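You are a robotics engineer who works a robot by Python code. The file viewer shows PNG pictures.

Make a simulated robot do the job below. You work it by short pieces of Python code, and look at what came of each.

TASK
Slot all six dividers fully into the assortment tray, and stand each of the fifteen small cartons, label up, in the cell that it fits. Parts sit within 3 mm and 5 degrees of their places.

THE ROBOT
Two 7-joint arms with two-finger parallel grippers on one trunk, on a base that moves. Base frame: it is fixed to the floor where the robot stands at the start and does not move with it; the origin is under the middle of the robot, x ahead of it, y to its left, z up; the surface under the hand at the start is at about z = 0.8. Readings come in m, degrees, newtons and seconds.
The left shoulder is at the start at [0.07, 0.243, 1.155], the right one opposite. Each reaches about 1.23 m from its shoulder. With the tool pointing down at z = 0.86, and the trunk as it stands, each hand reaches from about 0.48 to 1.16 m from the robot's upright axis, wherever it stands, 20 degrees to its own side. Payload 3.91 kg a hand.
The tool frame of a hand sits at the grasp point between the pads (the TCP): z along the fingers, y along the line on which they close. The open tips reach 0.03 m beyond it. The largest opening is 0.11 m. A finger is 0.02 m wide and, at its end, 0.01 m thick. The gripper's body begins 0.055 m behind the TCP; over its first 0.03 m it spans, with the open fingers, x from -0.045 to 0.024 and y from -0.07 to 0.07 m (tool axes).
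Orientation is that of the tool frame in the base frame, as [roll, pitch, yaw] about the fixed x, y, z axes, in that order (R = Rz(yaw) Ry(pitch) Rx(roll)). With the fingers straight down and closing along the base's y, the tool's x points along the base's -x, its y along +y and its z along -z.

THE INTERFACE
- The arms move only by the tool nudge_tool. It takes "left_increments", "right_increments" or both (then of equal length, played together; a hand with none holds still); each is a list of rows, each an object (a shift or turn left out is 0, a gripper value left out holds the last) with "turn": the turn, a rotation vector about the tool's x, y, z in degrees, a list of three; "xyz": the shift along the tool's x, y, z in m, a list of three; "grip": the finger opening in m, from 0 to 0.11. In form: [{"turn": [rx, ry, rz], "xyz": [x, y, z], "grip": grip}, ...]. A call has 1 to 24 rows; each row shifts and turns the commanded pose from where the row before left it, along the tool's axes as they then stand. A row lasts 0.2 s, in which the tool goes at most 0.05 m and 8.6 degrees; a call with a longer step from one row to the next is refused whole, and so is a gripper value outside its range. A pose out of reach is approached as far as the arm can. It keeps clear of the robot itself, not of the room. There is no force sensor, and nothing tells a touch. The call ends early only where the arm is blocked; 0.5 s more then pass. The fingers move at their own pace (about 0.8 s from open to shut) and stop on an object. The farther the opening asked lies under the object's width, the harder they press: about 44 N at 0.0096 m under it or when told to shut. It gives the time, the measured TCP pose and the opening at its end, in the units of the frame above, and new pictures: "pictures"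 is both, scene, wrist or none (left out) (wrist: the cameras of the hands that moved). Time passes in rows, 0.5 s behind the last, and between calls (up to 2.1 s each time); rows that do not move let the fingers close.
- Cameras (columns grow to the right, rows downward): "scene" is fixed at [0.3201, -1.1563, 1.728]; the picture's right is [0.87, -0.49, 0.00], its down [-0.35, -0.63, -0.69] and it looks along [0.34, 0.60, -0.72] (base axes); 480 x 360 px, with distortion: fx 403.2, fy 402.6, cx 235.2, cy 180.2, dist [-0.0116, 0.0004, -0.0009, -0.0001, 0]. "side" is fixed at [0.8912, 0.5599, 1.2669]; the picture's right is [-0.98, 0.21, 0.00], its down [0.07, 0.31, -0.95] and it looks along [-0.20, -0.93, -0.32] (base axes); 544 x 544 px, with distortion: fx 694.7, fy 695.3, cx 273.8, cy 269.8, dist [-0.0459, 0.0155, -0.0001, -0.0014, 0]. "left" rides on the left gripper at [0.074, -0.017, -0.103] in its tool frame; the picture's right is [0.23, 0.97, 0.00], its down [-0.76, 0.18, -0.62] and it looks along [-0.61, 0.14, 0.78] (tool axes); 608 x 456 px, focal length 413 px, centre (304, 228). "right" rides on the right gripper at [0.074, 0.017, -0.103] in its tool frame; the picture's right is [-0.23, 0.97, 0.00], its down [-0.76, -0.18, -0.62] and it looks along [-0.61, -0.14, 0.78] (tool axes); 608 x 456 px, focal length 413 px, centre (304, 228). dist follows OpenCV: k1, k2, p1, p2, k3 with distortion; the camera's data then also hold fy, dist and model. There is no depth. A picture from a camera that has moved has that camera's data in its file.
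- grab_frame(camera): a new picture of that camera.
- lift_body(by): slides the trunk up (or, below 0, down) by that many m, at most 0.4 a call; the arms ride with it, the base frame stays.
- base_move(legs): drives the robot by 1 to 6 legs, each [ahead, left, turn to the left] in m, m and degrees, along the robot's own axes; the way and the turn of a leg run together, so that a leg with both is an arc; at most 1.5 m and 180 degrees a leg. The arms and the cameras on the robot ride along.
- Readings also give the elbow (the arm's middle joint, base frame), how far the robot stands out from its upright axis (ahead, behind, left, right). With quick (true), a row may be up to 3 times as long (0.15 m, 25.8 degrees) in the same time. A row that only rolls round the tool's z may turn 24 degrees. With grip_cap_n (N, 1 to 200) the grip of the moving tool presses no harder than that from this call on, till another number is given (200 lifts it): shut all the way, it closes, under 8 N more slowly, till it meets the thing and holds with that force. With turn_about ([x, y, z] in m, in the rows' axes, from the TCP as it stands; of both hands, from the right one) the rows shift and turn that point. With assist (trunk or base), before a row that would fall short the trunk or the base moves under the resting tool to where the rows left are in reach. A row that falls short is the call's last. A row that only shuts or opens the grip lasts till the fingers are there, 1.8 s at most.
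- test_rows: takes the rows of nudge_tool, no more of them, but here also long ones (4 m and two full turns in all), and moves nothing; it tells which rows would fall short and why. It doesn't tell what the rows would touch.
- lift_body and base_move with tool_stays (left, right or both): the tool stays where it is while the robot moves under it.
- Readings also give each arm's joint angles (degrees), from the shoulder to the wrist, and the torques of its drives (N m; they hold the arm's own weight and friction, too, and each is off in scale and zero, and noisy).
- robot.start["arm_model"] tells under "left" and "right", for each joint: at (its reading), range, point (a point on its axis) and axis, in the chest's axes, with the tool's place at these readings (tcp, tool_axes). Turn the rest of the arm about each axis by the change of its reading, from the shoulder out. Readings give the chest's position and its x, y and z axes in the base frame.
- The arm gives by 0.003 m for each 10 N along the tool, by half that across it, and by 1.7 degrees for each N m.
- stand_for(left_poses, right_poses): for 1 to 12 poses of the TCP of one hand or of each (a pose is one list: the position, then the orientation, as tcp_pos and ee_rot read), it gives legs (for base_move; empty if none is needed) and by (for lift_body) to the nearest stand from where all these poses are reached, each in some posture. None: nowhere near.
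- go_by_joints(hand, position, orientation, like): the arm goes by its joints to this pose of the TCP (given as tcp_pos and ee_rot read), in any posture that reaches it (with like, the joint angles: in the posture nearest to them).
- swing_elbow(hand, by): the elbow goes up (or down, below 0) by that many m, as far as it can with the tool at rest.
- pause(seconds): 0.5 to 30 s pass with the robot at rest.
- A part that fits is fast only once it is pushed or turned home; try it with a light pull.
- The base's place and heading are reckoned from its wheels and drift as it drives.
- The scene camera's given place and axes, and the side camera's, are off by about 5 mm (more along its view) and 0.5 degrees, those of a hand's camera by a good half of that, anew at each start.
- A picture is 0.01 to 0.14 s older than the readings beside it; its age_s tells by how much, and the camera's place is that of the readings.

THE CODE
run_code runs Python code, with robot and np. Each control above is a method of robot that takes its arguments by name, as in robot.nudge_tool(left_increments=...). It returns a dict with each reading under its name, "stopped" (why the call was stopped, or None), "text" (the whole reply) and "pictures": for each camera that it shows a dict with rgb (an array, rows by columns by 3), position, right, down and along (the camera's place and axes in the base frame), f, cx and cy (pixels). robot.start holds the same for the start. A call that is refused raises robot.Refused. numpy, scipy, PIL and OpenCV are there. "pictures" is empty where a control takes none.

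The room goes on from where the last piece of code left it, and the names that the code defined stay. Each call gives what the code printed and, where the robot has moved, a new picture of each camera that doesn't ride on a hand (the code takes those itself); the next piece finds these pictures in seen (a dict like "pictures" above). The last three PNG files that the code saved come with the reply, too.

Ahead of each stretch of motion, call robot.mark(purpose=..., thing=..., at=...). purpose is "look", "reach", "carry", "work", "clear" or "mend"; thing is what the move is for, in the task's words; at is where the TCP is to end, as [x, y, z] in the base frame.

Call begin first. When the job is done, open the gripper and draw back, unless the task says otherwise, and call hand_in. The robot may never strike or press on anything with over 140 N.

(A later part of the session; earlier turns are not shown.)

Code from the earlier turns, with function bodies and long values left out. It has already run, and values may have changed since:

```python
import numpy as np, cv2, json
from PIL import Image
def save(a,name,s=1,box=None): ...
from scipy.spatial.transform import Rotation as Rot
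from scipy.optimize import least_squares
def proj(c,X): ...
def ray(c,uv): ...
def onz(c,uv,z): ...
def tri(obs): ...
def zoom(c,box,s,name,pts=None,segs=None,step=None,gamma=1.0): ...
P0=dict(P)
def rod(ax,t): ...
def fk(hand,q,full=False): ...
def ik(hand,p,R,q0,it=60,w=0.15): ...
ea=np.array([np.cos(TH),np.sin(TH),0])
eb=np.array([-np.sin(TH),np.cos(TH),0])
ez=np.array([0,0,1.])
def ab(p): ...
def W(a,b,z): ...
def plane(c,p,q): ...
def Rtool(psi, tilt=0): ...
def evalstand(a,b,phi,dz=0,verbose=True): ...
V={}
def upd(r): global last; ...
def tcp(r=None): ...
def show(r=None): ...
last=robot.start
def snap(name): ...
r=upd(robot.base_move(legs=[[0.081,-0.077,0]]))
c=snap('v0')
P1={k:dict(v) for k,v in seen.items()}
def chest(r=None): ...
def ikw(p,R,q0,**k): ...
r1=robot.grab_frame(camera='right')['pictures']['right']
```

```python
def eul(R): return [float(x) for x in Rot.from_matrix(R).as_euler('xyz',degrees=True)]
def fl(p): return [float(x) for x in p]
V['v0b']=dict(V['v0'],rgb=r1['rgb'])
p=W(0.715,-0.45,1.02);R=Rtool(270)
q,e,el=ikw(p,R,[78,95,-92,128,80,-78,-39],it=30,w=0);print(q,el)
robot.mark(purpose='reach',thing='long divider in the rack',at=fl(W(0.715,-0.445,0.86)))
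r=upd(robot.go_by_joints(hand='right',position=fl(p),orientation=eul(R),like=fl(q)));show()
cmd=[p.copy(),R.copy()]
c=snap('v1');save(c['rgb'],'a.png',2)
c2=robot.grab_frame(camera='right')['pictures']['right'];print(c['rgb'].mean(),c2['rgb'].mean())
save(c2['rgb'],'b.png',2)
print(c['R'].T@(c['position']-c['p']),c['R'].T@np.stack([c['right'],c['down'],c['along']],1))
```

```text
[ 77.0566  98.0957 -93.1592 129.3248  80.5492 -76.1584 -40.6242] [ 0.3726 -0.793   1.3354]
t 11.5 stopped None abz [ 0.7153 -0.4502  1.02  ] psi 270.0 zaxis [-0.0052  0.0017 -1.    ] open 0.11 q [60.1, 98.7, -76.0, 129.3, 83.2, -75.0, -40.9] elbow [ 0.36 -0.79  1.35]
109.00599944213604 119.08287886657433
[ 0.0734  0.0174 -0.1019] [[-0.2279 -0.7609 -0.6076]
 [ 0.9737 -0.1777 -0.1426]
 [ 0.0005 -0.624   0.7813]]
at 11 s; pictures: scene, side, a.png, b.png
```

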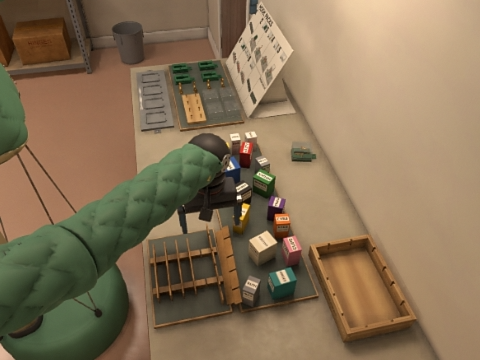

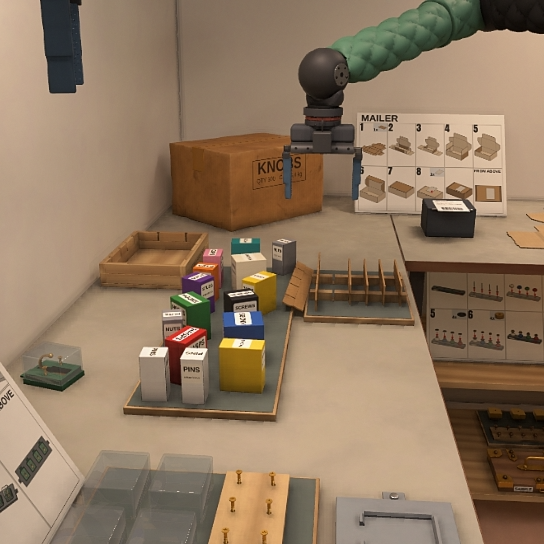

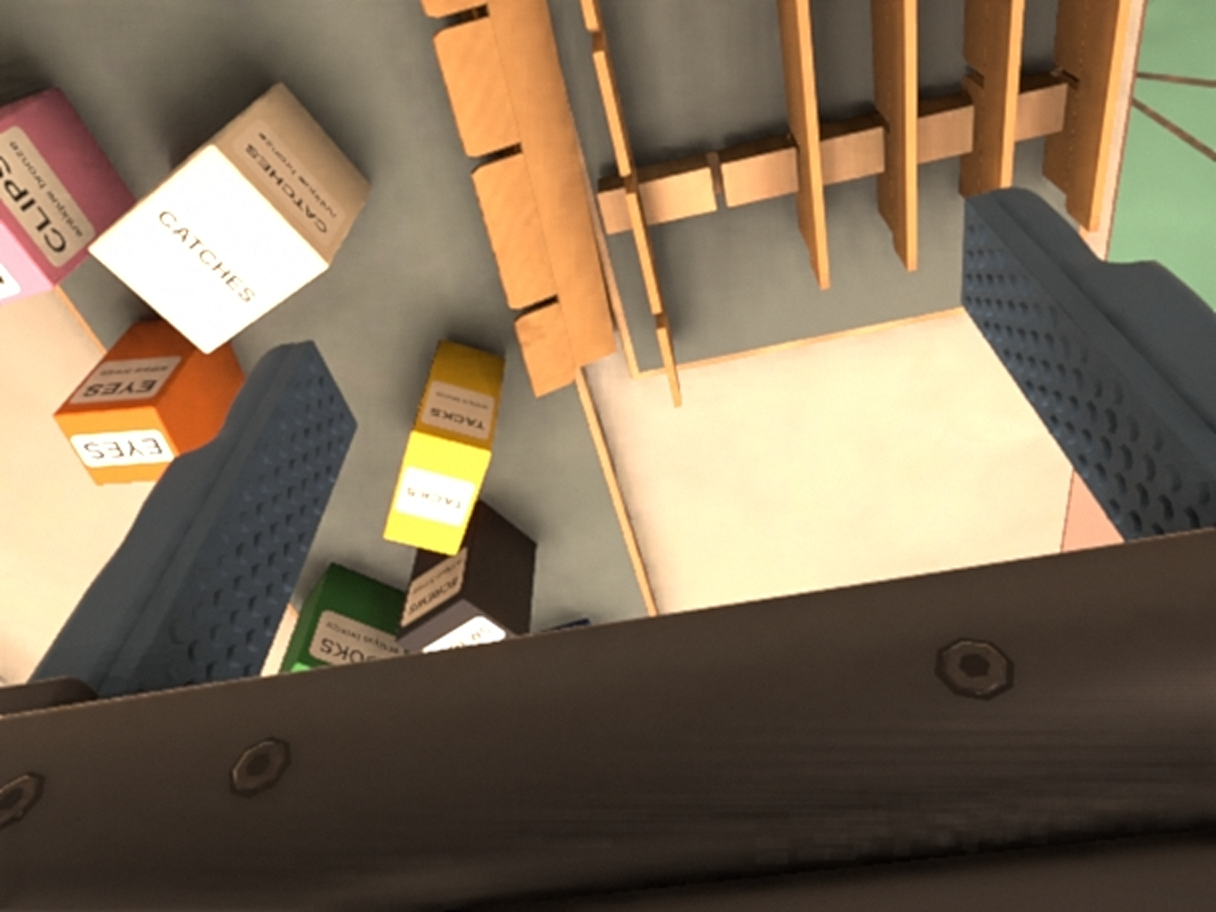

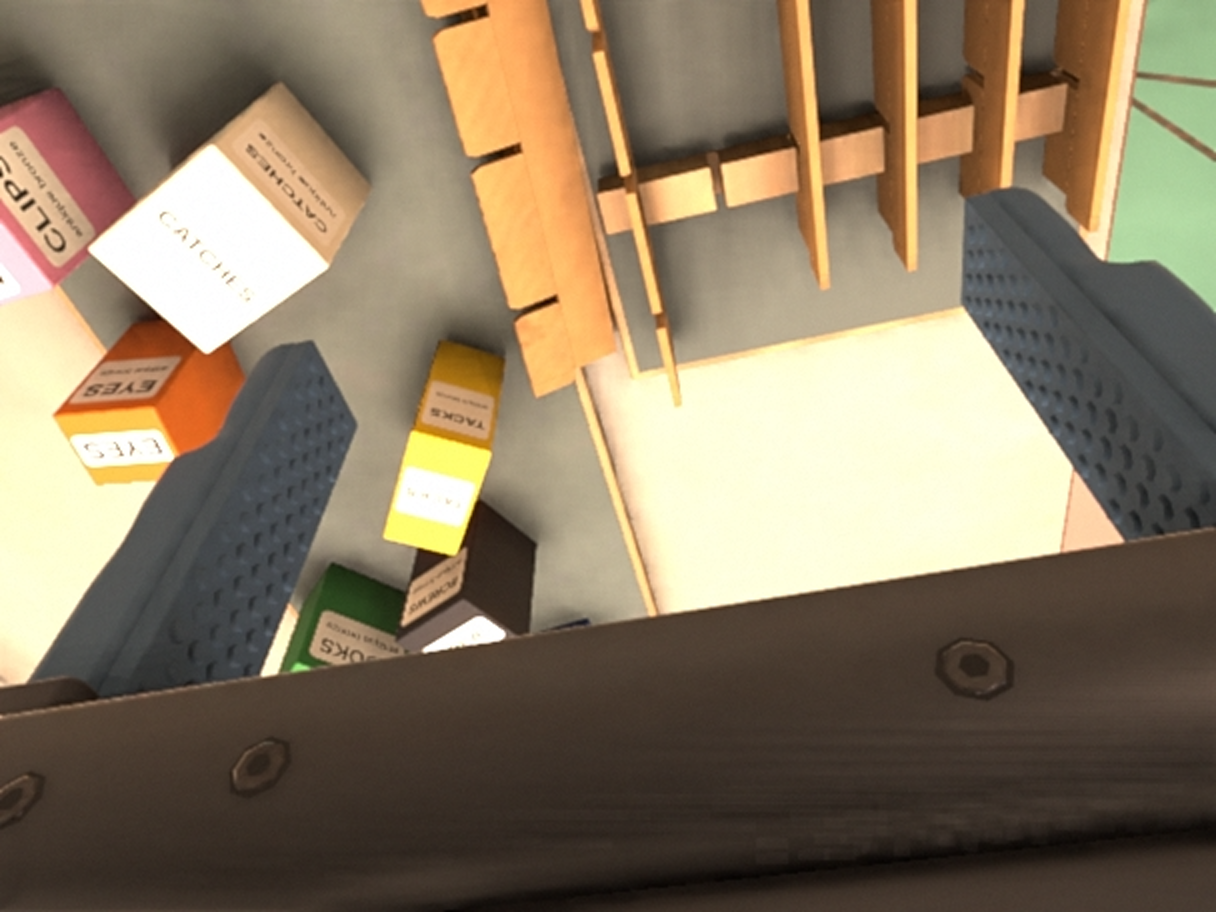

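```python
from scipy import ndimage as ndi, sparse
T=np.stack([ea,eb,ez],0)   # base -> table frame
M0p=np.array([0.074,0.017,-0.103]);M0R=np.array([[-0.228,-0.760,-0.6085],[0.9737,-0.178,-0.1424],[0,-0.6249,0.7807]])
M0R=Rot.from_matrix(M0R).as_matrix()
def rv(v):
    t=np.linalg.norm(v)
    return np.eye(3) if t<1e-12 else rod(np.array(v)/t,t)
def grabavg(cam,n=4):
    cs=[robot.grab_frame(camera=cam)['pictures'][cam] for i in range(n)]
    cs.sort(key=lambda c:c['rgb'].mean())
    c=dict(cs[0]);c['rgb']=np.mean([x['rgb'].astype(float) for x in cs[:max(1,n//2)]],0).round().astype(np.uint8);return c
def snap(name,n=6):
    c=grabavg('right',n);c['p'],c['R']=tcp();c['open']=last['right_opening'];V[name]=c;return c
snap('v1')
V['scene']=P1['scene'];V['side']=P1['side']
X={}   # parameters
SG={}  # prior sigma
X0={}
def par(n,v,s):
    X[n]=np.array(v,float);X0[n]=np.array(v,float);SG[n]=np.ones(len(v))*np.array(s,float)
par('mount',np.zeros(6),[.003]*3+[.005]*3)
par('scene',np.zeros(6),[.008]*3+[.01]*3);par('side',np.zeros(6),[.008]*3+[.01]*3)
par('epoch0',np.zeros(6),[.005,.005,.001,.001,.001,.006])
def toolnom(n):
    c=V[n]
    Rc=T@np.stack([c['right'],c['down'],c['along']],1);Rc=Rot.from_matrix(Rc).as_matrix()
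    R1=Rc@M0R.T;p1=T@c['position']-R1@M0p
    R2=T@c['R'];p2=T@c['p']
    return (p1+p2)/2,rv(Rot.from_matrix(R1@R2.T).as_rotvec()/2)@R2
NOM={}
def toolpose(n,X=X):
    if n not in NOM: NOM[n]=toolnom(n)
    if 'v_'+n not in X: par('v_'+n,np.zeros(6),[.0005]*3+[.0012]*3)
    p,R=NOM[n];d=X['v_'+n];p=p+d[:3];R=rv(d[3:])@R
    if n in('s0','s1'):
        d=X['epoch0'];c0=np.array([0.7,-0.45,0.8]);p=rv(d[3:])@(p-c0)+c0+d[:3];R=rv(d[3:])@R
    return p,R
def cam(n,X=X):
    c=V[n];o={k:c[k] for k in('f','cx','cy','fy','dist','rgb') if k in c}
    if 'p' in c:
        p,R=toolpose(n,X);m=X['mount']
        pos=p+R@(M0p+m[:3]);Rc=R@M0R@rv(m[3:])
    else:
        d=X['scene' if n.startswith('scene') else 'side'];pos=T@c['position']+d[:3];Rc=T@np.stack([c['right'],c['down'],c['along']],1)@rv(d[3:])
    o.update(position=pos,right=Rc[:,0],down=Rc[:,1],along=Rc[:,2]);return o
zc={'white1':[(300,73),(358,67),(373,98),(313,106)],'white2':[(209,82),(264,78),(271,119),(215,124)],'yel1':[(93,146),(200,136),(208,170),(96,180)],'red':[(288,131),(348,135),(333,203),(269,198)],'gray1':[(361,229),(410,214),(451,264),(400,282)],'blue':[(131,249),(230,219),(273,288),(171,317)],'green':[(393,294),(485,338),(441,390),(347,344)],'black':[(216,405),(293,361),(342,405),(262,453)],'purple':[(459,454),(544,471),(527,533),(439,516)],'yel2':[(270,491),(332,508),(287,600),(224,583)],'orange':[(479,563),(561,560),(571,622),(486,627)],'cream':[(323,723),(431,661),(495,736),(385,800)],'pink':[(528,707),(602,692),(641,780),(564,795)],'teal':[(441,921),(574,883),(610,960),(474,1000)],'gray2':[(329,933),(397,956),(354,1044),(286,1020)]}
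def zs(pts,x0,y0,s): return (np.array(pts,float)+0.5)/s-0.5+[x0,y0]
zc={k:zs(v,195,120,6) for k,v in zc.items()}
h2=lambda *p:zs(p,0,0,2)[0]
# point correspondences (2x pictures)
PT={
'cream0':{'scene':zc['cream'][0],'v0':h2((739,101)),'v1':h2((330,265)),'s0':h2((634,460))},
'cream1':{'scene':zc['cream'][1],'v0':h2((759,205)),'v1':h2((207,353)),'s0':h2((668,553))},
'cream2':{'scene':zc['cream'][2],'v0':h2((679,227)),'v1':h2((88,248)),'s0':h2((576,571))},
'cream3':{'scene':zc['cream'][3],'v0':h2((651,126)),'v1':h2((213,145)),'s0':h2((534,486))},
'yel0':{'scene':zc['yel2'][0],'v0':h2((980,129)),'v1':h2((456,555)),'s0':h2((931,485))},
'yel1':{'scene':zc['yel2'][1],'v0':h2((935,174)),'v1':h2((384,538)),'s0':h2((879,525))},
'yel2':{'scene':zc['yel2'][2],'v0':h2((861,105)),'v1':h2((411,432)),'s0':h2((788,464))},
'yel3':{'scene':zc['yel2'][3],'v0':h2((907,58)),'v1':h2((492,450)),'s0':h2((839,420))},
'or3':{'scene':zc['orange'][3],'v0':h2((772,257)),'v1':h2((152,403))},
'or2':{'scene':zc['orange'][2],'v0':h2((752,309)),'v1':h2((54,416))},
'trayA':{'scene':(368.5,234),'side':(99,263),'v0':(314.5,261)},
'trayB':{'scene':(415.5,318),'side':(135,231)},
'trayC':{'scene':(347,333),'side':(207.7,232.5),'v0':(138,158.7)},
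'trayD':{'scene':(310.5,244.5),'side':(185,265.5),'v0':(324.7,168)},
'matNR':{'scene':(203,151),'side':(275,413)},
'matFR':{'scene':(317,295),'v0':(233.7,138.3)},
'rackNL':{'scene':(212.5,229),'side':(304,316),'v1':h2((637,377))},
'rackNR':{'scene':(147.5,239.5),'side':(413,318.5)},
'L+':{'scene':(206,222.5),'s0':(451,119),'v1':h2((679,406))},
'S4+':{'scene':(186.5,238),'side':(350,284),'s0':(421,33.5),'v1':h2((825,289))},
'leanT+':{'scene':(227,225.5),'side':(282,301),'s0':(423,170.5),'v1':h2((536,398)),'v0':h2((908,16))},
'leanT-':{'scene':(241.5,301.5),'side':(297,260.5),'s0':(156,143.5)},
'leanB+':{'scene':(215,232.5),'side':(302,310),'s0':(423,125),'v1':h2((616,350))},
'w1':{'scene':zc['white1'][1],'side':(138.7,356)},
'y1':{'scene':zc['yel1'][0],'side':(262,347.7)},
}
for k,o in PT.items(): par('p_'+k,tri([(cam(n),uv) for n,uv in o.items()])[0],1.0)
def solve(fun,names,loss='soft_l1',fs=1.0,verbose=True):
    idx=np.cumsum([0]+[len(X[n]) for n in names])
    sg=np.concatenate([np.minimum(SG[n],0.01) for n in names])
    def f(v):
        for i,n in enumerate(names): X[n]=v[idx[i]:idx[i+1]]
        return np.r_[fun(),np.concatenate([(X[n]-X0[n])/SG[n] for n in names])]
    r=least_squares(f,np.concatenate([X[n] for n in names]),x_scale=sg,loss=loss,f_scale=fs,max_nfev=30);f(r.x)
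    return r
def ptres():
    C={n:cam(n) for n in ['scene','side','s0','v0','v1']}
    return np.concatenate([(proj(C[n],X['p_'+k])[0]-uv)/0.6 for k,o in PT.items() for n,uv in o.items()])
ptres()
r=solve(ptres,list(X))
print(np.sqrt(np.mean(ptres()**2))*0.6,np.abs(ptres()).max()*0.6)
for k in X: print(k,X[k])
```

```text
0.3479673185748731 1.2240678621189147
mount [-0.0038 -0.0013  0.0002 -0.001  -0.0018  0.0002]
scene [ 0.0032 -0.0038  0.0079  0.0061  0.0014 -0.0023]
side [-0.0004  0.001  -0.0055  0.0066  0.0007 -0.0001]
epoch0 [-0.0023 -0.0026 -0.0002  0.0001  0.     -0.0001]
v_v0 [ 0.     -0.     -0.0001 -0.0001 -0.      0.    ]
v_v1 [-0.      0.0001  0.0001  0.0001 -0.0001 -0.0001]
v_s0 [-0.     -0.     -0.      0.0001  0.0001 -0.    ]
p_cream0 [ 0.8111 -0.4272  0.881 ]
p_cream1 [ 0.8656 -0.4068  0.8816]
p_cream2 [ 0.8819 -0.4497  0.8808]
p_cream3 [ 0.826  -0.4702  0.8839]
p_yel0 [ 0.8169 -0.2952  0.8811]
p_yel1 [ 0.8419 -0.3118  0.8815]
p_yel2 [ 0.8093 -0.3611  0.8826]
p_yel3 [ 0.7851 -0.3439  0.8802]
p_or3 [ 0.8967 -0.3922  0.8798]
p_or2 [ 0.9299 -0.3979  0.8841]
p_trayA [ 1.1398 -0.4569  0.8545]
p_trayB [ 1.139  -0.7018  0.855 ]
p_trayC [ 0.971  -0.7022  0.8558]
p_trayD [ 0.9705 -0.4569  0.8545]
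p_matNR [0.7559 0.0129 0.8122]
p_matFR [ 0.9519 -0.5817  0.8192]
p_rackNL [ 0.733  -0.32    0.8133]
p_rackNR [ 0.5481 -0.3214  0.8146]
p_L+ [ 0.7149 -0.3307  0.8566]
p_S4+ [ 0.6556 -0.369   0.857 ]
p_leanT+ [ 0.7738 -0.3334  0.8348]
p_leanT- [ 0.7611 -0.5687  0.8363]
p_leanB+ [ 0.7383 -0.338   0.8173]
p_w1 [0.9327 0.0022 0.8798]
p_y1 [ 0.7771 -0.0347  0.8811]
at 11 s; pictures: none, as the robot has not moved
```

```python
def Rz(t): c,s=np.cos(t),np.sin(t);return np.array([[c,-s,0],[s,c,0],[0,0,1.]])
BE=[]
for i in range(3):
    for s1 in(-1,1):
        for s2 in(-1,1):
            p=np.zeros(3);p[(i+1)%3]=s1;p[(i+2)%3]=s2;q=p.copy();p[i]=-1;q[i]=1;BE.append([p,q])
BE=np.array(BE)
def bx(lo,hi): lo=np.array(lo,float);hi=np.array(hi,float);return ((lo+hi)/2,(hi-lo)/2)
OBJ={}
def carton_geo(k):
    def g(X):
        w,l=X['d_'+k];h=X['ch'][0]+X['h_'+k][0]
        hf=np.array([w/2,l/2,h/2]);c=np.array([0,0,-h/2])   # origin: centre of top face
        return BE*hf+c,[(c,hf)]
    return g,['d_'+k,'ch','h_'+k]
def add(name,geo,pose,pp,hand=False):
    OBJ[name]=dict(geo=geo[0],pose=pose,pars=list(geo[1])+list(pp),hand=hand)
def pose6(n,p0,R0,sg):
    par(n,np.zeros(6),sg);p0=np.array(p0,float)
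    return (lambda X:(p0+X[n][:3],rv(X[n][3:])@R0)),[n]
def world(name,view,X=X):
    o=OBJ[name];segs,bs=o['geo'](X);p,R=o['pose'](X)
    if o['hand']:
        pt,Rt=toolpose(view,X);p=pt+Rt@p;R=Rt@R
    return segs@R.T+p,[(p+R@c,R,h) for c,h in bs]
par('ch',[0.07],0.01);par('zm',[0.811],0.01)
CS=cam('scene')
for k,uv in zc.items():
    Q=onz(CS,uv,0.881);c=Q.mean(0)
    e1=(Q[1]-Q[0]+Q[2]-Q[3])/2;e2=(Q[3]-Q[0]+Q[2]-Q[1])/2
    if np.linalg.norm(e1)<np.linalg.norm(e2): e1,e2=e2,e1
    y1=np.arctan2(e1[1],e1[0]);y2=np.arctan2(e2[1],e2[0])-np.pi/2
    y=np.angle(np.exp(2j*y1)+np.exp(2j*y2))/2
    par('d_'+k,[np.linalg.norm(e1)-0.001,np.linalg.norm(e2)-0.001],0.005);par('h_'+k,[0],0.0005);par('m_'+k,[c[0],c[1],y],[0.01,0.01,0.2])
    add(k,carton_geo(k),(lambda X,k=k:(np.array([X['m_'+k][0],X['m_'+k][1],X['zm'][0]+X['ch'][0]+X['h_'+k][0]]),Rz(X['m_'+k][2]))),['m_'+k,'zm'])
    print(k,X['m_'+k][:2],round(np.degrees(y)),X['d_'+k]*1000)
# tray: origin at centre of rim top; x along a
par('td',[0.0745,0.1125,0.010,0.044,0.005],[.003,.003,.002,.005,.003])  # inner half a, half b, wall, outer height, floor
par('sa',[-0.036,0.027],0.003);par('sb',[0.079,0.018,-0.026,-0.077],0.003);par('sw',[0.0045,0.005],0.001)
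def tray_geo(X):
    A,B,w,H,f=X['td'];sw,sd=X['sw'];s=[];Ao,Bo=A+w,B+w;D=H-f
    for i in(-1,1):
        s+=[[(i*Ao,-Bo,0),(i*Ao,Bo,0)],[(-Ao,i*Bo,0),(Ao,i*Bo,0)],[(i*Ao,-Bo,-H),(i*Ao,Bo,-H)],[(-Ao,i*Bo,-H),(Ao,i*Bo,-H)]]
        s+=[[(i*A,-B,-D),(i*A,B,-D)],[(-A,i*B,-D),(A,i*B,-D)]]
        for j in(-1,1): s+=[[(i*Ao,j*Bo,0),(i*Ao,j*Bo,-H)]]
        e=np.r_[B,X['sb'],-B]
        for k in range(5): s+=[[(i*A,e[k]-.004,0),(i*A,e[k+1]+.004,0)]]
        e=np.r_[-A,X['sa'],A]
        for k in range(3): s+=[[(e[k]+.004,i*B,0),(e[k+1]-.004,i*B,0)]]
        for j in(-1,1):
            for b in X['sb']: s+=[[(i*A,b+j*sw/2,-.006),(i*A,b+j*sw/2,-D/2+.001)]]
            for a in X['sa']: s+=[[(a+j*sw/2,i*B,-.006),(a+j*sw/2,i*B,-D/2+.001)]]
    bs=[bx((A,-Bo,-H),(Ao,Bo,0)),bx((-Ao,-Bo,-H),(-A,Bo,0)),bx((-Ao,B,-H),(Ao,Bo,0)),bx((-Ao,-Bo,-H),(Ao,-B,0)),bx((-Ao,-Bo,-H),(Ao,Bo,-D))]
    return np.array(s),bs
par('tp',[1.055,-0.5795,0.8548,0],[.01,.01,.01,.03])
add('tray',(tray_geo,['td','sa','sb','sw']),lambda X:(X['tp'][:3],Rz(X['tp'][3])),['tp'])
# dividers: origin at centre of top edge; x along the length
par('dd',[0.040,0.0035,0.0045,0.0045],[.004,.001,.002,.001])  # height, thickness, tab, slot width
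par('dl',[0.112,0.074],0.003)
def div_geo(long):
    def g(X):
        H,t,tab,sw=X['dd'];L=X['dl'][0 if long else 1];o=[];Lt=L+tab
        sl=np.sort(X['sb'] if long else X['sa'])
        if long:
            e=np.r_[-Lt,sl,Lt]
            for k in range(5): o.append([(e[k]+(.004 if k else 0),0),(e[k+1]-(.004 if k<4 else 0),0)])
            o.append([(-L,-H),(L,-H)])
            for x in sl:
                for j in(-1,1): o.append([(x+j*sw/2,-.005),(x+j*sw/2,-H/2)])
            lo=np.r_[-Lt,sl+sw/2];hi=np.r_[sl-sw/2,Lt]
            bs=[bx((-L,-t/2,-H),(L,t/2,-H/2))]+[bx((u,-t/2,-H/2),(v,t/2,0)) for u,v in zip(lo,hi)]
        else:
            e=np.r_[-L,sl,L]
            for k in range(3): o.append([(e[k]+.004,-H),(e[k+1]-.004,-H)])
            o.append([(-Lt,0),(Lt,0)])
            for x in sl:
                for j in(-1,1): o.append([(x+j*sw/2,-H+.005),(x+j*sw/2,-H/2)])
            lo=np.r_[-L,sl+sw/2];hi=np.r_[sl-sw/2,L]
            bs=[bx((-Lt,-t/2,-H/2),(Lt,t/2,0))]+[bx((u,-t/2,-H),(v,t/2,-H/2)) for u,v in zip(lo,hi)]
        for j in(-1,1): o+=[[(j*Lt,0),(j*Lt,-H/2+.004)],[(j*L,-H/2-.001),(j*L,-H+.004)]]
        s=[[(p[0],y,p[1]),(q[0],y,q[1])] for p,q in o for y in(-t/2,t/2)]
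        s+=[[(j*Lt,-t/2,0),(j*Lt,t/2,0)] for j in(-1,1)]
        if long: s+=[[(x+j*(sw/2+.001),-t/2,0),(x+j*(sw/2+.001),t/2,0)] for x in sl for j in(-1,1)][:0]
        return np.array(s),bs
    return g,['dd','dl','sb' if long else 'sa']
rs=[.005,.005,.005,.05,.05,.03]
add('L1',div_geo(True),*pose6('q_L1',[0.715,-0.4475,0.857],Rz(-np.pi/2),rs))
pT=(X['p_leanT+']+X['p_leanT-'])/2;x=X['p_leanT+']-X['p_leanT-'];x/=np.linalg.norm(x);z=X['p_leanT+']-X['p_leanB+'];z-=x*(x@z);z/=np.linalg.norm(z);y=np.cross(z,x)
add('L2',div_geo(True),*pose6('q_L2',pT-np.sign(y[2])*y*0.0017,np.stack([x,y,z],1),rs))
for i,a in enumerate([0.5655,0.5955,0.6255,0.6555]): add('S%d'%(i+1),div_geo(False),*pose6('q_S%d'%(i+1),[a,-0.4475,0.857],Rz(-np.pi/2),rs))
IN={n:list(OBJ) for n in ['scene','side','s0','v0','v1']}
par('fing',[0.009,0.03,0.0],[.002,.003,.0003])
def gripboxes(view):
    p,R=toolpose(view);o=V[view]['open']/2
    bs=[]
    for s in(-1,1):
        bs+=[(p+R@np.array([0,s*(o+.006),-0.015]),R,np.array([.0115,.007,.0465])),(p+R@np.array([0,s*(o+.010),-0.03]),R,np.array([.013,.011,.036]))]
    return bs
def visible(c,Pt,bs,eps=0.00025):
    o=c['position'];vis=np.ones(len(Pt),bool);d=Pt-o
    for cc,R,h in bs:
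        ol=(o-cc)@R;dl=d@R;dl=np.where(np.abs(dl)<1e-9,1e-9,dl);hh=np.maximum(h-eps,1e-5)
        t1=(-hh-ol)/dl;t2=(hh-ol)/dl
        tn=np.minimum(t1,t2).max(1);tf=np.maximum(t1,t2).min(1)
        vis&=~((tn<tf)&(tn<1)&(tf>0))
    return vis
def samples(view,name,c,bs,sp=4.0):
    segs,_=world(name,view);I=[];Tt=[]
    dep=(segs-c['position'])@c['along']
    A=proj(c,segs[:,0]);B=proj(c,segs[:,1]);Ln=np.linalg.norm(B-A,axis=1)
    for i in range(len(segs)):
        if dep[i].min()<0.01 or Ln[i]<3 or Ln[i]>3000: continue
        n=max(1,min(40,int((Ln[i]-3)/sp)));m=min(0.5,2.5/Ln[i])
        t=m+(1-2*m)*(np.arange(n)+0.5)/n;I+=[i]*n;Tt+=list(t)
    if not I: return None
    I=np.array(I);Tt=np.array(Tt);Pt=segs[I,0]+(segs[I,1]-segs[I,0])*Tt[:,None]
    uv=proj(c,Pt);d=(B-A)[I]/Ln[I,None];nr=np.stack([-d[:,1],d[:,0]],1)
    h,w=c['rgb'].shape[:2];ok=(uv[:,0]>4)&(uv[:,0]<w-5)&(uv[:,1]>4)&(uv[:,1]<h-5)
    if 'p' in V[view]: ok&=uv[:,1]<352-uv[:,0]*0.153
    if ok.any(): ok[ok]=visible(c,Pt[ok],bs)
    if not ok.any(): return None
    return I[ok],Tt[ok],uv[ok],nr[ok]
def allboxes(view):
    bs=sum([world(n,view)[1] for n in IN[view]],[])
    return bs+(gripboxes(view) if 'p' in V[view] else [])
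MEAS={}
def match(view,rad=3.0,names=None,thr=5):
    c=cam(view);bs=allboxes(view);img=c['rgb'].astype(np.float32)
    for name in names or IN[view]:
        MEAS.pop((view,name),None)
        s=samples(view,name,c,bs)
        if s is None: continue
        I,Tt,uv,nr=s;tg=np.stack([nr[:,1],-nr[:,0]],1);ks=np.arange(-rad-1.5,rad+1.51,0.25);prof=0
        for o in(-1.5,-0.5,0.5,1.5):
            G=(uv[:,None]+tg[:,None]*o+nr[:,None]*ks[None,:,None]).astype(np.float32)
            prof=prof+cv2.remap(img,G[...,0],G[...,1],cv2.INTER_CUBIC,borderMode=cv2.BORDER_REPLICATE)/4
        g=np.linalg.norm(ndi.gaussian_filter1d(prof,2.0,axis=1,order=1,mode='nearest'),axis=2)*4
        pk=np.zeros_like(g,bool);pk[:,1:-1]=(g[:,1:-1]>g[:,:-2])&(g[:,1:-1]>=g[:,2:]);pk&=np.abs(ks)<=rad
        sc=np.where(pk,np.sqrt(g)*np.exp(-0.5*(ks/(0.6*rad))**2),0);j=sc.argmax(1);ii=np.arange(len(j));j=np.clip(j,1,len(ks)-2)
        a,b,d=g[ii,j-1],g[ii,j],g[ii,j+1];off=ks[j]+0.25*0.5*(a-d)/np.minimum(a-2*b+d,-1e-6)
        ok=(sc.max(1)>0)&(b>thr)
        if ok.sum()>=1: MEAS[(view,name)]=(I[ok],Tt[ok],(uv+nr*off[:,None])[ok],nr[ok],np.clip(b[ok]/25,0.3,1))
def gres(key,c=None,segs=None):
    view,name=key;I,Tt,uv,nr,w=MEAS[key]
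    c=c or cam(view)
    if segs is None: segs=world(name,view)[0]
    Pt=segs[I,0]+(segs[I,1]-segs[I,0])*Tt[:,None]
    return ((proj(c,Pt)-uv)*nr).sum(1)
def vpars(view):
    if 'p' in V[view]: return ['mount','v_'+view]+(['epoch0'] if view in('s0','s1') else [])
    return ['scene' if view.startswith('scene') else 'side']
def fingres():
    m=X['mount'];Rc=M0R@rv(m[3:]);c=dict(position=M0p+m[:3],right=Rc[:,0],down=Rc[:,1],along=Rc[:,2],f=412.9,cx=304,cy=228)
    w,z,o=X['fing'];o=o+0.055
    return ((proj(c,[(w,-o,z),(-w,-o,z),(w,o,z),(-w,o,z)])-FUV)/1.0).ravel()
EXTRA=[]
def fit(keys,free=None,it=2,sig=1.0,cs=0.5):
    names=[]
    for v,n in keys:
        for p in vpars(v)+OBJ[n]['pars']:
            if p not in names and (free is None or p in free): names.append(p)
    ex=[(f,ps) for f,ps in EXTRA if free is None or any(p in free for p in ps)]
    for f,ps in ex: names+=[p for p in ps if p not in names and (free is None or p in free)]
    idx=dict(zip(names,np.cumsum([0]+[len(X[n]) for n in names])));N=sum(len(X[n]) for n in names)
    for _ in range(it):
        Hh=np.zeros((N,N));gg=np.zeros(N);CC={};DC={}
        for n in names:
            i=idx[n]+np.arange(len(X[n]));Hh[i,i]+=1/SG[n]**2;gg[i]+=(X[n]-X0[n])/SG[n]**2
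        def acc(r,J,cols,w):
            J=np.array(J).T;Hh[np.ix_(cols,cols)]+=J.T@(J*w[:,None]);gg[cols]+=J.T@(r*w)
        SC={};e=1e-6
        for key in keys:
            v,n=key
            if v not in CC: CC[v]=cam(v)
            hand=OBJ[n]['hand'];sk=(n,v if hand else None)
            if sk not in SC: SC[sk]=world(n,v)[0]
            r=gres(key,CC[v],SC[sk]);J=[];cols=[]
            for p in dict.fromkeys(vpars(v)+OBJ[n]['pars']):
                if p not in idx: continue
                if hand and p=='v_'+v: continue
                for i in range(len(X[p])):
                    X[p][i]+=e
                    if p in vpars(v):
                        if (v,p,i) not in DC: DC[v,p,i]=cam(v)
                        r2=gres(key,DC[v,p,i],SC[sk])
                    else:
                        if (sk,p,i) not in DC: DC[sk,p,i]=world(n,v)[0]
                        r2=gres(key,CC[v],DC[sk,p,i])
                    X[p][i]-=e;J.append((r2-r)/e);cols.append(idx[p]+i)
            if cols:
                I=MEAS[key][0];cnt=np.bincount(I)[I]
                acc(r,J,cols,MEAS[key][4]/(1+(r/cs)**2)/sig**2*(1/(0.1+0.09*cnt))*(1 if 'p' in V[v] else 0.6))
        for f,ps in ex:
            r=f();J=[];cols=[]
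            for p in ps:
                if p in idx:
                    for i in range(len(X[p])):
                        X[p][i]+=e;J.append((f()-r)/e);X[p][i]-=e;cols.append(idx[p]+i)
            acc(r,J,cols,np.ones(len(r)))
        d=-np.linalg.solve(Hh,gg)
        for n in names: X[n]=X[n]+d[idx[n]:idx[n]+len(X[n])]
    global COV
    C=np.linalg.inv(Hh);COV={n:np.sqrt(np.diag(C))[idx[n]:idx[n]+len(X[n])] for n in names}
    r=np.concatenate([gres(k) for k in keys]);return len(r),round(float(np.median(np.abs(r))),3)
def overlay(view,box,s,fn,names=None,gamma=1.0):
    c=cam(view);bs=allboxes(view);x0,y0,x1,y1=box
    a=c['rgb'][y0:y1,x0:x1];a=(255*(a/255.)**gamma).astype(np.uint8)
    a=cv2.resize(a,None,fx=s,fy=s,interpolation=cv2.INTER_CUBIC)
    for name in names or IN[view]:
        sm=samples(view,name,c,bs,sp=3.0)
        if sm is None: continue
        for u,v in sm[2]: cv2.circle(a,(int(((u-x0+.5)*s-.5)*16),int(((v-y0+.5)*s-.5)*16)),18,(0,255,255),-1,cv2.LINE_AA,4)
    Image.fromarray(a).save(fn)
overlay('v1',(0,0,608,350),2.5,'a.png');overlay('scene',(140,120,430,350),5,'b.png');zoom(V['v1'],(110,60,540,250),3,'c.png',gamma=0.7)
```

```text
white1 [ 0.9171 -0.0124] 0 [32.3134 27.4924]
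white2 [ 0.8625 -0.0138] 84 [34.5448 29.6844]
yel1 [ 0.8053 -0.0503] -4 [57.8984 26.7858]
red [ 0.8876 -0.0747] 70 [54.2633 32.1483]
gray1 [ 0.9215 -0.146 ] -76 [41.976  28.1275]
blue [ 0.8156 -0.1393] 11 [54.5253 54.0072]
green [ 0.9094 -0.213 ] -47 [53.3787 41.9089]
black [ 0.833  -0.2415] 26 [47.8635 36.8457]
purple [ 0.9184 -0.3168] -28 [40.0189 38.9843]
yel2 [ 0.8139 -0.3266] 58 [57.7386 29.2349]
orange [ 0.9159 -0.3769] -10 [36.8611 35.1748]
cream [ 0.8459 -0.4383] 21 [57.4108 45.8732]
pink [ 0.9172 -0.4608] -88 [45.8803 32.8995]
teal [ 0.8652 -0.5473] 5 [56.9419 35.9675]
gray2 [ 0.7885 -0.5525] 55 [41.4409 27.401 ]
at 11 s; pictures: a.png, b.png, c.png
```

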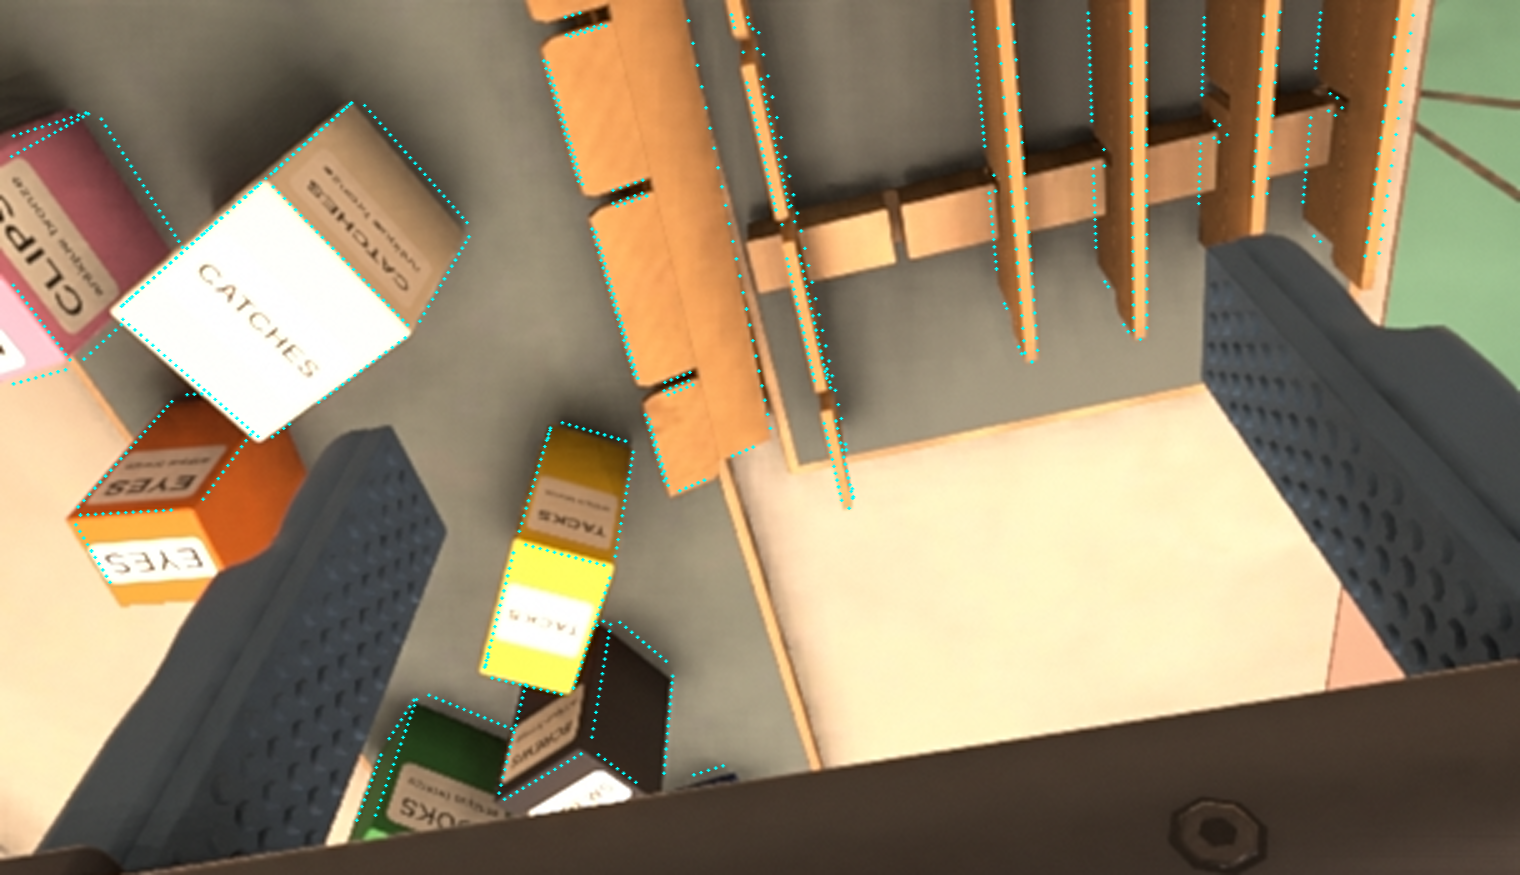

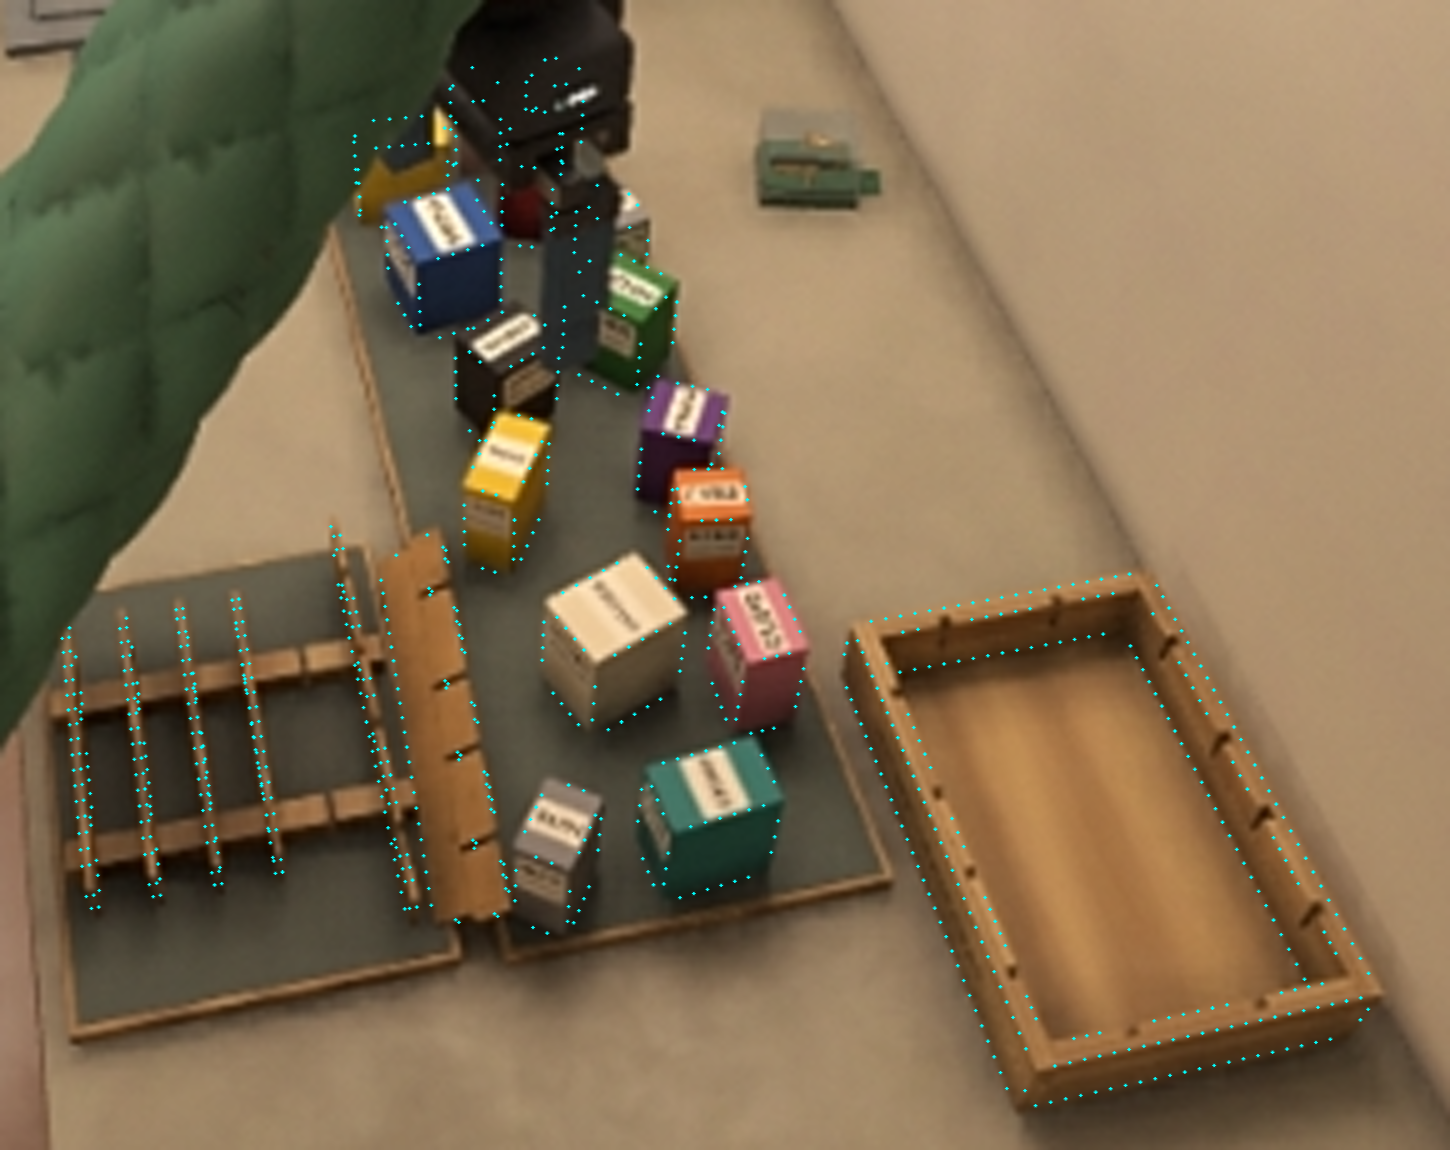

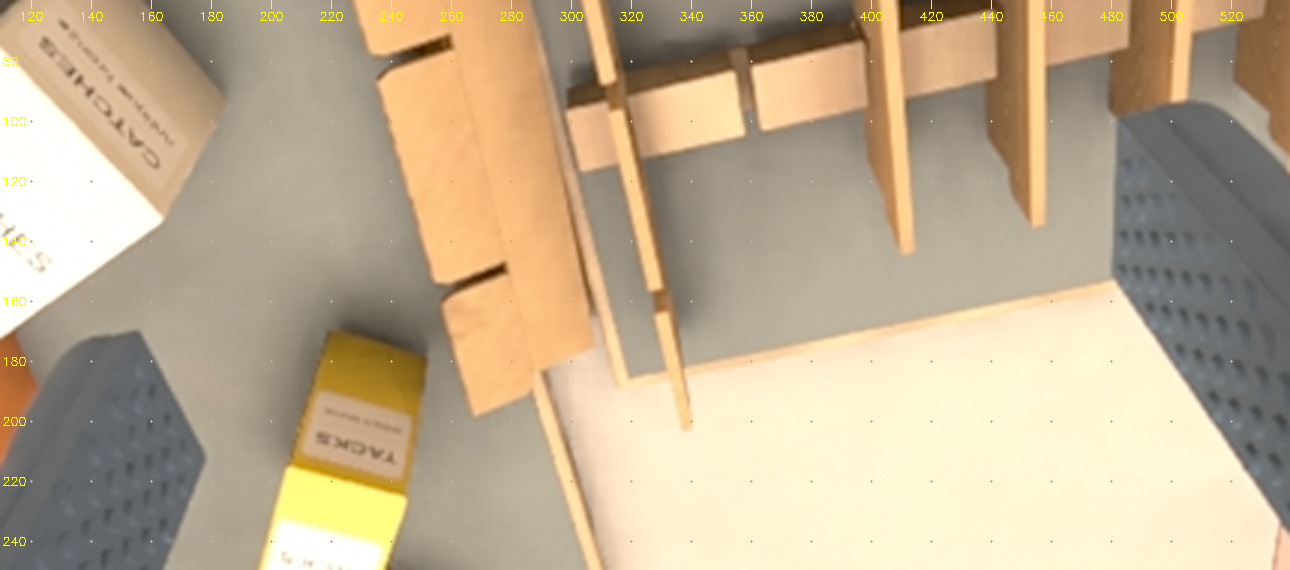

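```python
V['scene']=P0['scene']
FUV=np.array([(156,170),(178,212),(481.5,99),(480.5,152)])
print(fingres())
EXTRA[:]=[(fingres,['mount','fing'])]
views=['scene','side','s0','v0','v1']
for rad in [4,3,3,2,2,1.5]:
    for v in views: match(v,rad if 'p' in V[v] else min(rad,2))
    print(fit(list(MEAS),it=2,cs=max(0.5,rad/3)))
for k in ['mount','fing','scene','side','epoch0','v_v0','v_v1','ch','zm','tp','td','sa','sb','sw','dd','dl','q_L1','q_L2','q_S1','q_S2','q_S3','q_S4']: print(k,X[k]*1000,COV[k]*1000)
for k in zc: print(k,X['m_'+k][:2],round(np.degrees(X['m_'+k][2]),1),np.round(X['d_'+k]*1000,1),np.round(COV['d_'+k]*1000,1),X['h_'+k]*1000)
print(fingres())
overlay('v1',(0,0,608,350),2.5,'a.png',gamma=1.3);overlay('scene',(190,120,330,320),6,'b.png');overlay('v0',(120,0,608,280),3,'c.png',gamma=1.5)
```

```text
[ -1.2748  -7.8433  -2.6639 -10.5525 -17.2829  -4.4002 -16.6402  -8.775 ]
(4066, 0.266)
(4050, 0.218)
(4043, 0.211)
(4048, 0.196)
(4052, 0.193)
(4020, 0.186)
mount [-3.1965 -4.7644  3.0976 -4.3234  1.6671  3.1459] [0.4445 0.3326 1.4868 1.3622 1.8512 1.7992]
fing [ 9.4706 25.728   0.2429] [0.1944 1.5506 0.2625]
scene [ 0.3022 -6.8351  3.6969  9.3475  5.7989 -2.096 ] [2.9177 2.2117 2.9431 2.1604 2.6923 2.4211]
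side [ 2.8923 -0.3903  0.0662  0.777   1.39   -3.2088] [3.0122 3.5408 2.1688 1.126  2.2772 1.8474]
epoch0 [-1.3085 -0.8347 -0.4946 -0.4146  0.1762  1.5328] [0.763  0.7441 0.5884 0.917  0.9246 1.6358]
v_v0 [ 0.1717  0.4853 -0.2003  0.5041 -0.5661  0.1303] [0.4305 0.424  0.4477 1.0031 1.0176 0.9435]
v_v1 [-0.4286 -0.355   0.3583  0.0405  0.6147 -0.1597] [0.4177 0.4201 0.4214 1.0497 1.0888 0.9438]
ch [65.0487] [0.2983]
zm [813.9748] [1.6129]
tp [1058.8032 -580.3855  850.6121   -1.4545] [1.1263 0.9642 1.6509 2.7983]
td [ 74.0399 112.1168  11.2974  46.5775   6.9975] [0.2629 0.3832 0.236  0.5345 0.7713]
sa [-36.6979  27.7291] [0.3268 0.3194]
sb [ 78.0255  18.0314 -26.0246 -78.0985] [0.2824 0.1797 0.1963 0.2904]
sw [3.7368 5.    ] [0.4292 1.    ]
dd [39.9763  3.2181  5.4779  3.6511] [0.2358 0.0721 0.2098 0.1095]
dl [111.9964  73.7981] [0.3624 0.3205]
q_L1 [  2.5082  -0.9138  -1.6262  -3.4576 -40.3533   1.4156] [0.4755 0.547  1.5514 4.2261 5.7494 2.5835]
q_L2 [ 1.9933 -0.3296 -1.5199  4.4175  1.2251  0.4148] [ 0.5172  0.5462  1.577   3.0339 17.5548  2.757 ]
q_S1 [ 2.3999 -2.3188 -1.0762  1.6076  9.871  -0.0971] [ 0.7131  0.9156  1.7295 16.159   6.5615  5.6475]
q_S2 [ 2.6608  0.4374 -0.1677 -3.0957 14.6323  0.4519] [ 0.6598  1.0275  1.7826 20.7823  6.9766  5.0504]
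q_S3 [ 2.7456 -2.009   0.4159 -8.1251  8.231   3.7135] [ 0.5978  1.0469  1.8403 20.2341  5.7497  4.3902]
q_S4 [ 2.3417 -1.5024 -0.6289 -4.2569  1.0471  2.2713] [ 0.5084  0.605   1.5789 10.0241  4.2366  2.9067]
white1 [ 0.9202 -0.0144] 3.3 [33.3 30.6] [0.6 1.5] [-0.0227]
white2 [ 0.8665 -0.0149] 89.3 [34.3 29.1] [1.5 0.6] [-0.1334]
yel1 [ 0.8086 -0.0512] -2.4 [57.5 30.5] [0.6 1.3] [0.0445]
red [ 0.89   -0.0742] 67.4 [52.8 33.3] [1.1 0.8] [0.0309]
gray1 [ 0.9252 -0.1451] -74.0 [43.  27.8] [1.9 0.8] [0.0029]
blue [ 0.8188 -0.1391] 10.2 [57.  51.8] [0.4 1.5] [0.0463]
green [ 0.9133 -0.2124] -48.3 [52.5 41.8] [1.  0.7] [0.0074]
black [ 0.8354 -0.2413] 27.2 [43.8 41.4] [0.5 0.3] [0.1417]
purple [ 0.9204 -0.3178] -29.7 [41.3 36.5] [0.3 0.5] [0.0387]
yel2 [ 0.8159 -0.3281] 56.4 [58.6 29.9] [0.3 0.2] [0.0173]
orange [ 0.9181 -0.378 ] -9.0 [36.8 33.8] [0.4 0.3] [-0.1051]
cream [ 0.8484 -0.4389] 20.6 [58.3 46.1] [0.3 0.2] [0.0529]
pink [ 0.9196 -0.4628] -86.6 [45.8 33.5] [0.2 0.5] [-0.1628]
teal [ 0.8676 -0.5487] 5.7 [57.4 36.5] [0.4 0.3] [0.0945]
gray2 [ 0.7896 -0.5533] 52.4 [41.3 29.5] [0.3 0.4] [-0.0654]
[-0.3269 -0.0002  0.1341  0.1331 -0.0842  0.2551 -0.9554 -0.1032]
at 11 s; pictures: a.png, b.png, c.png
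```

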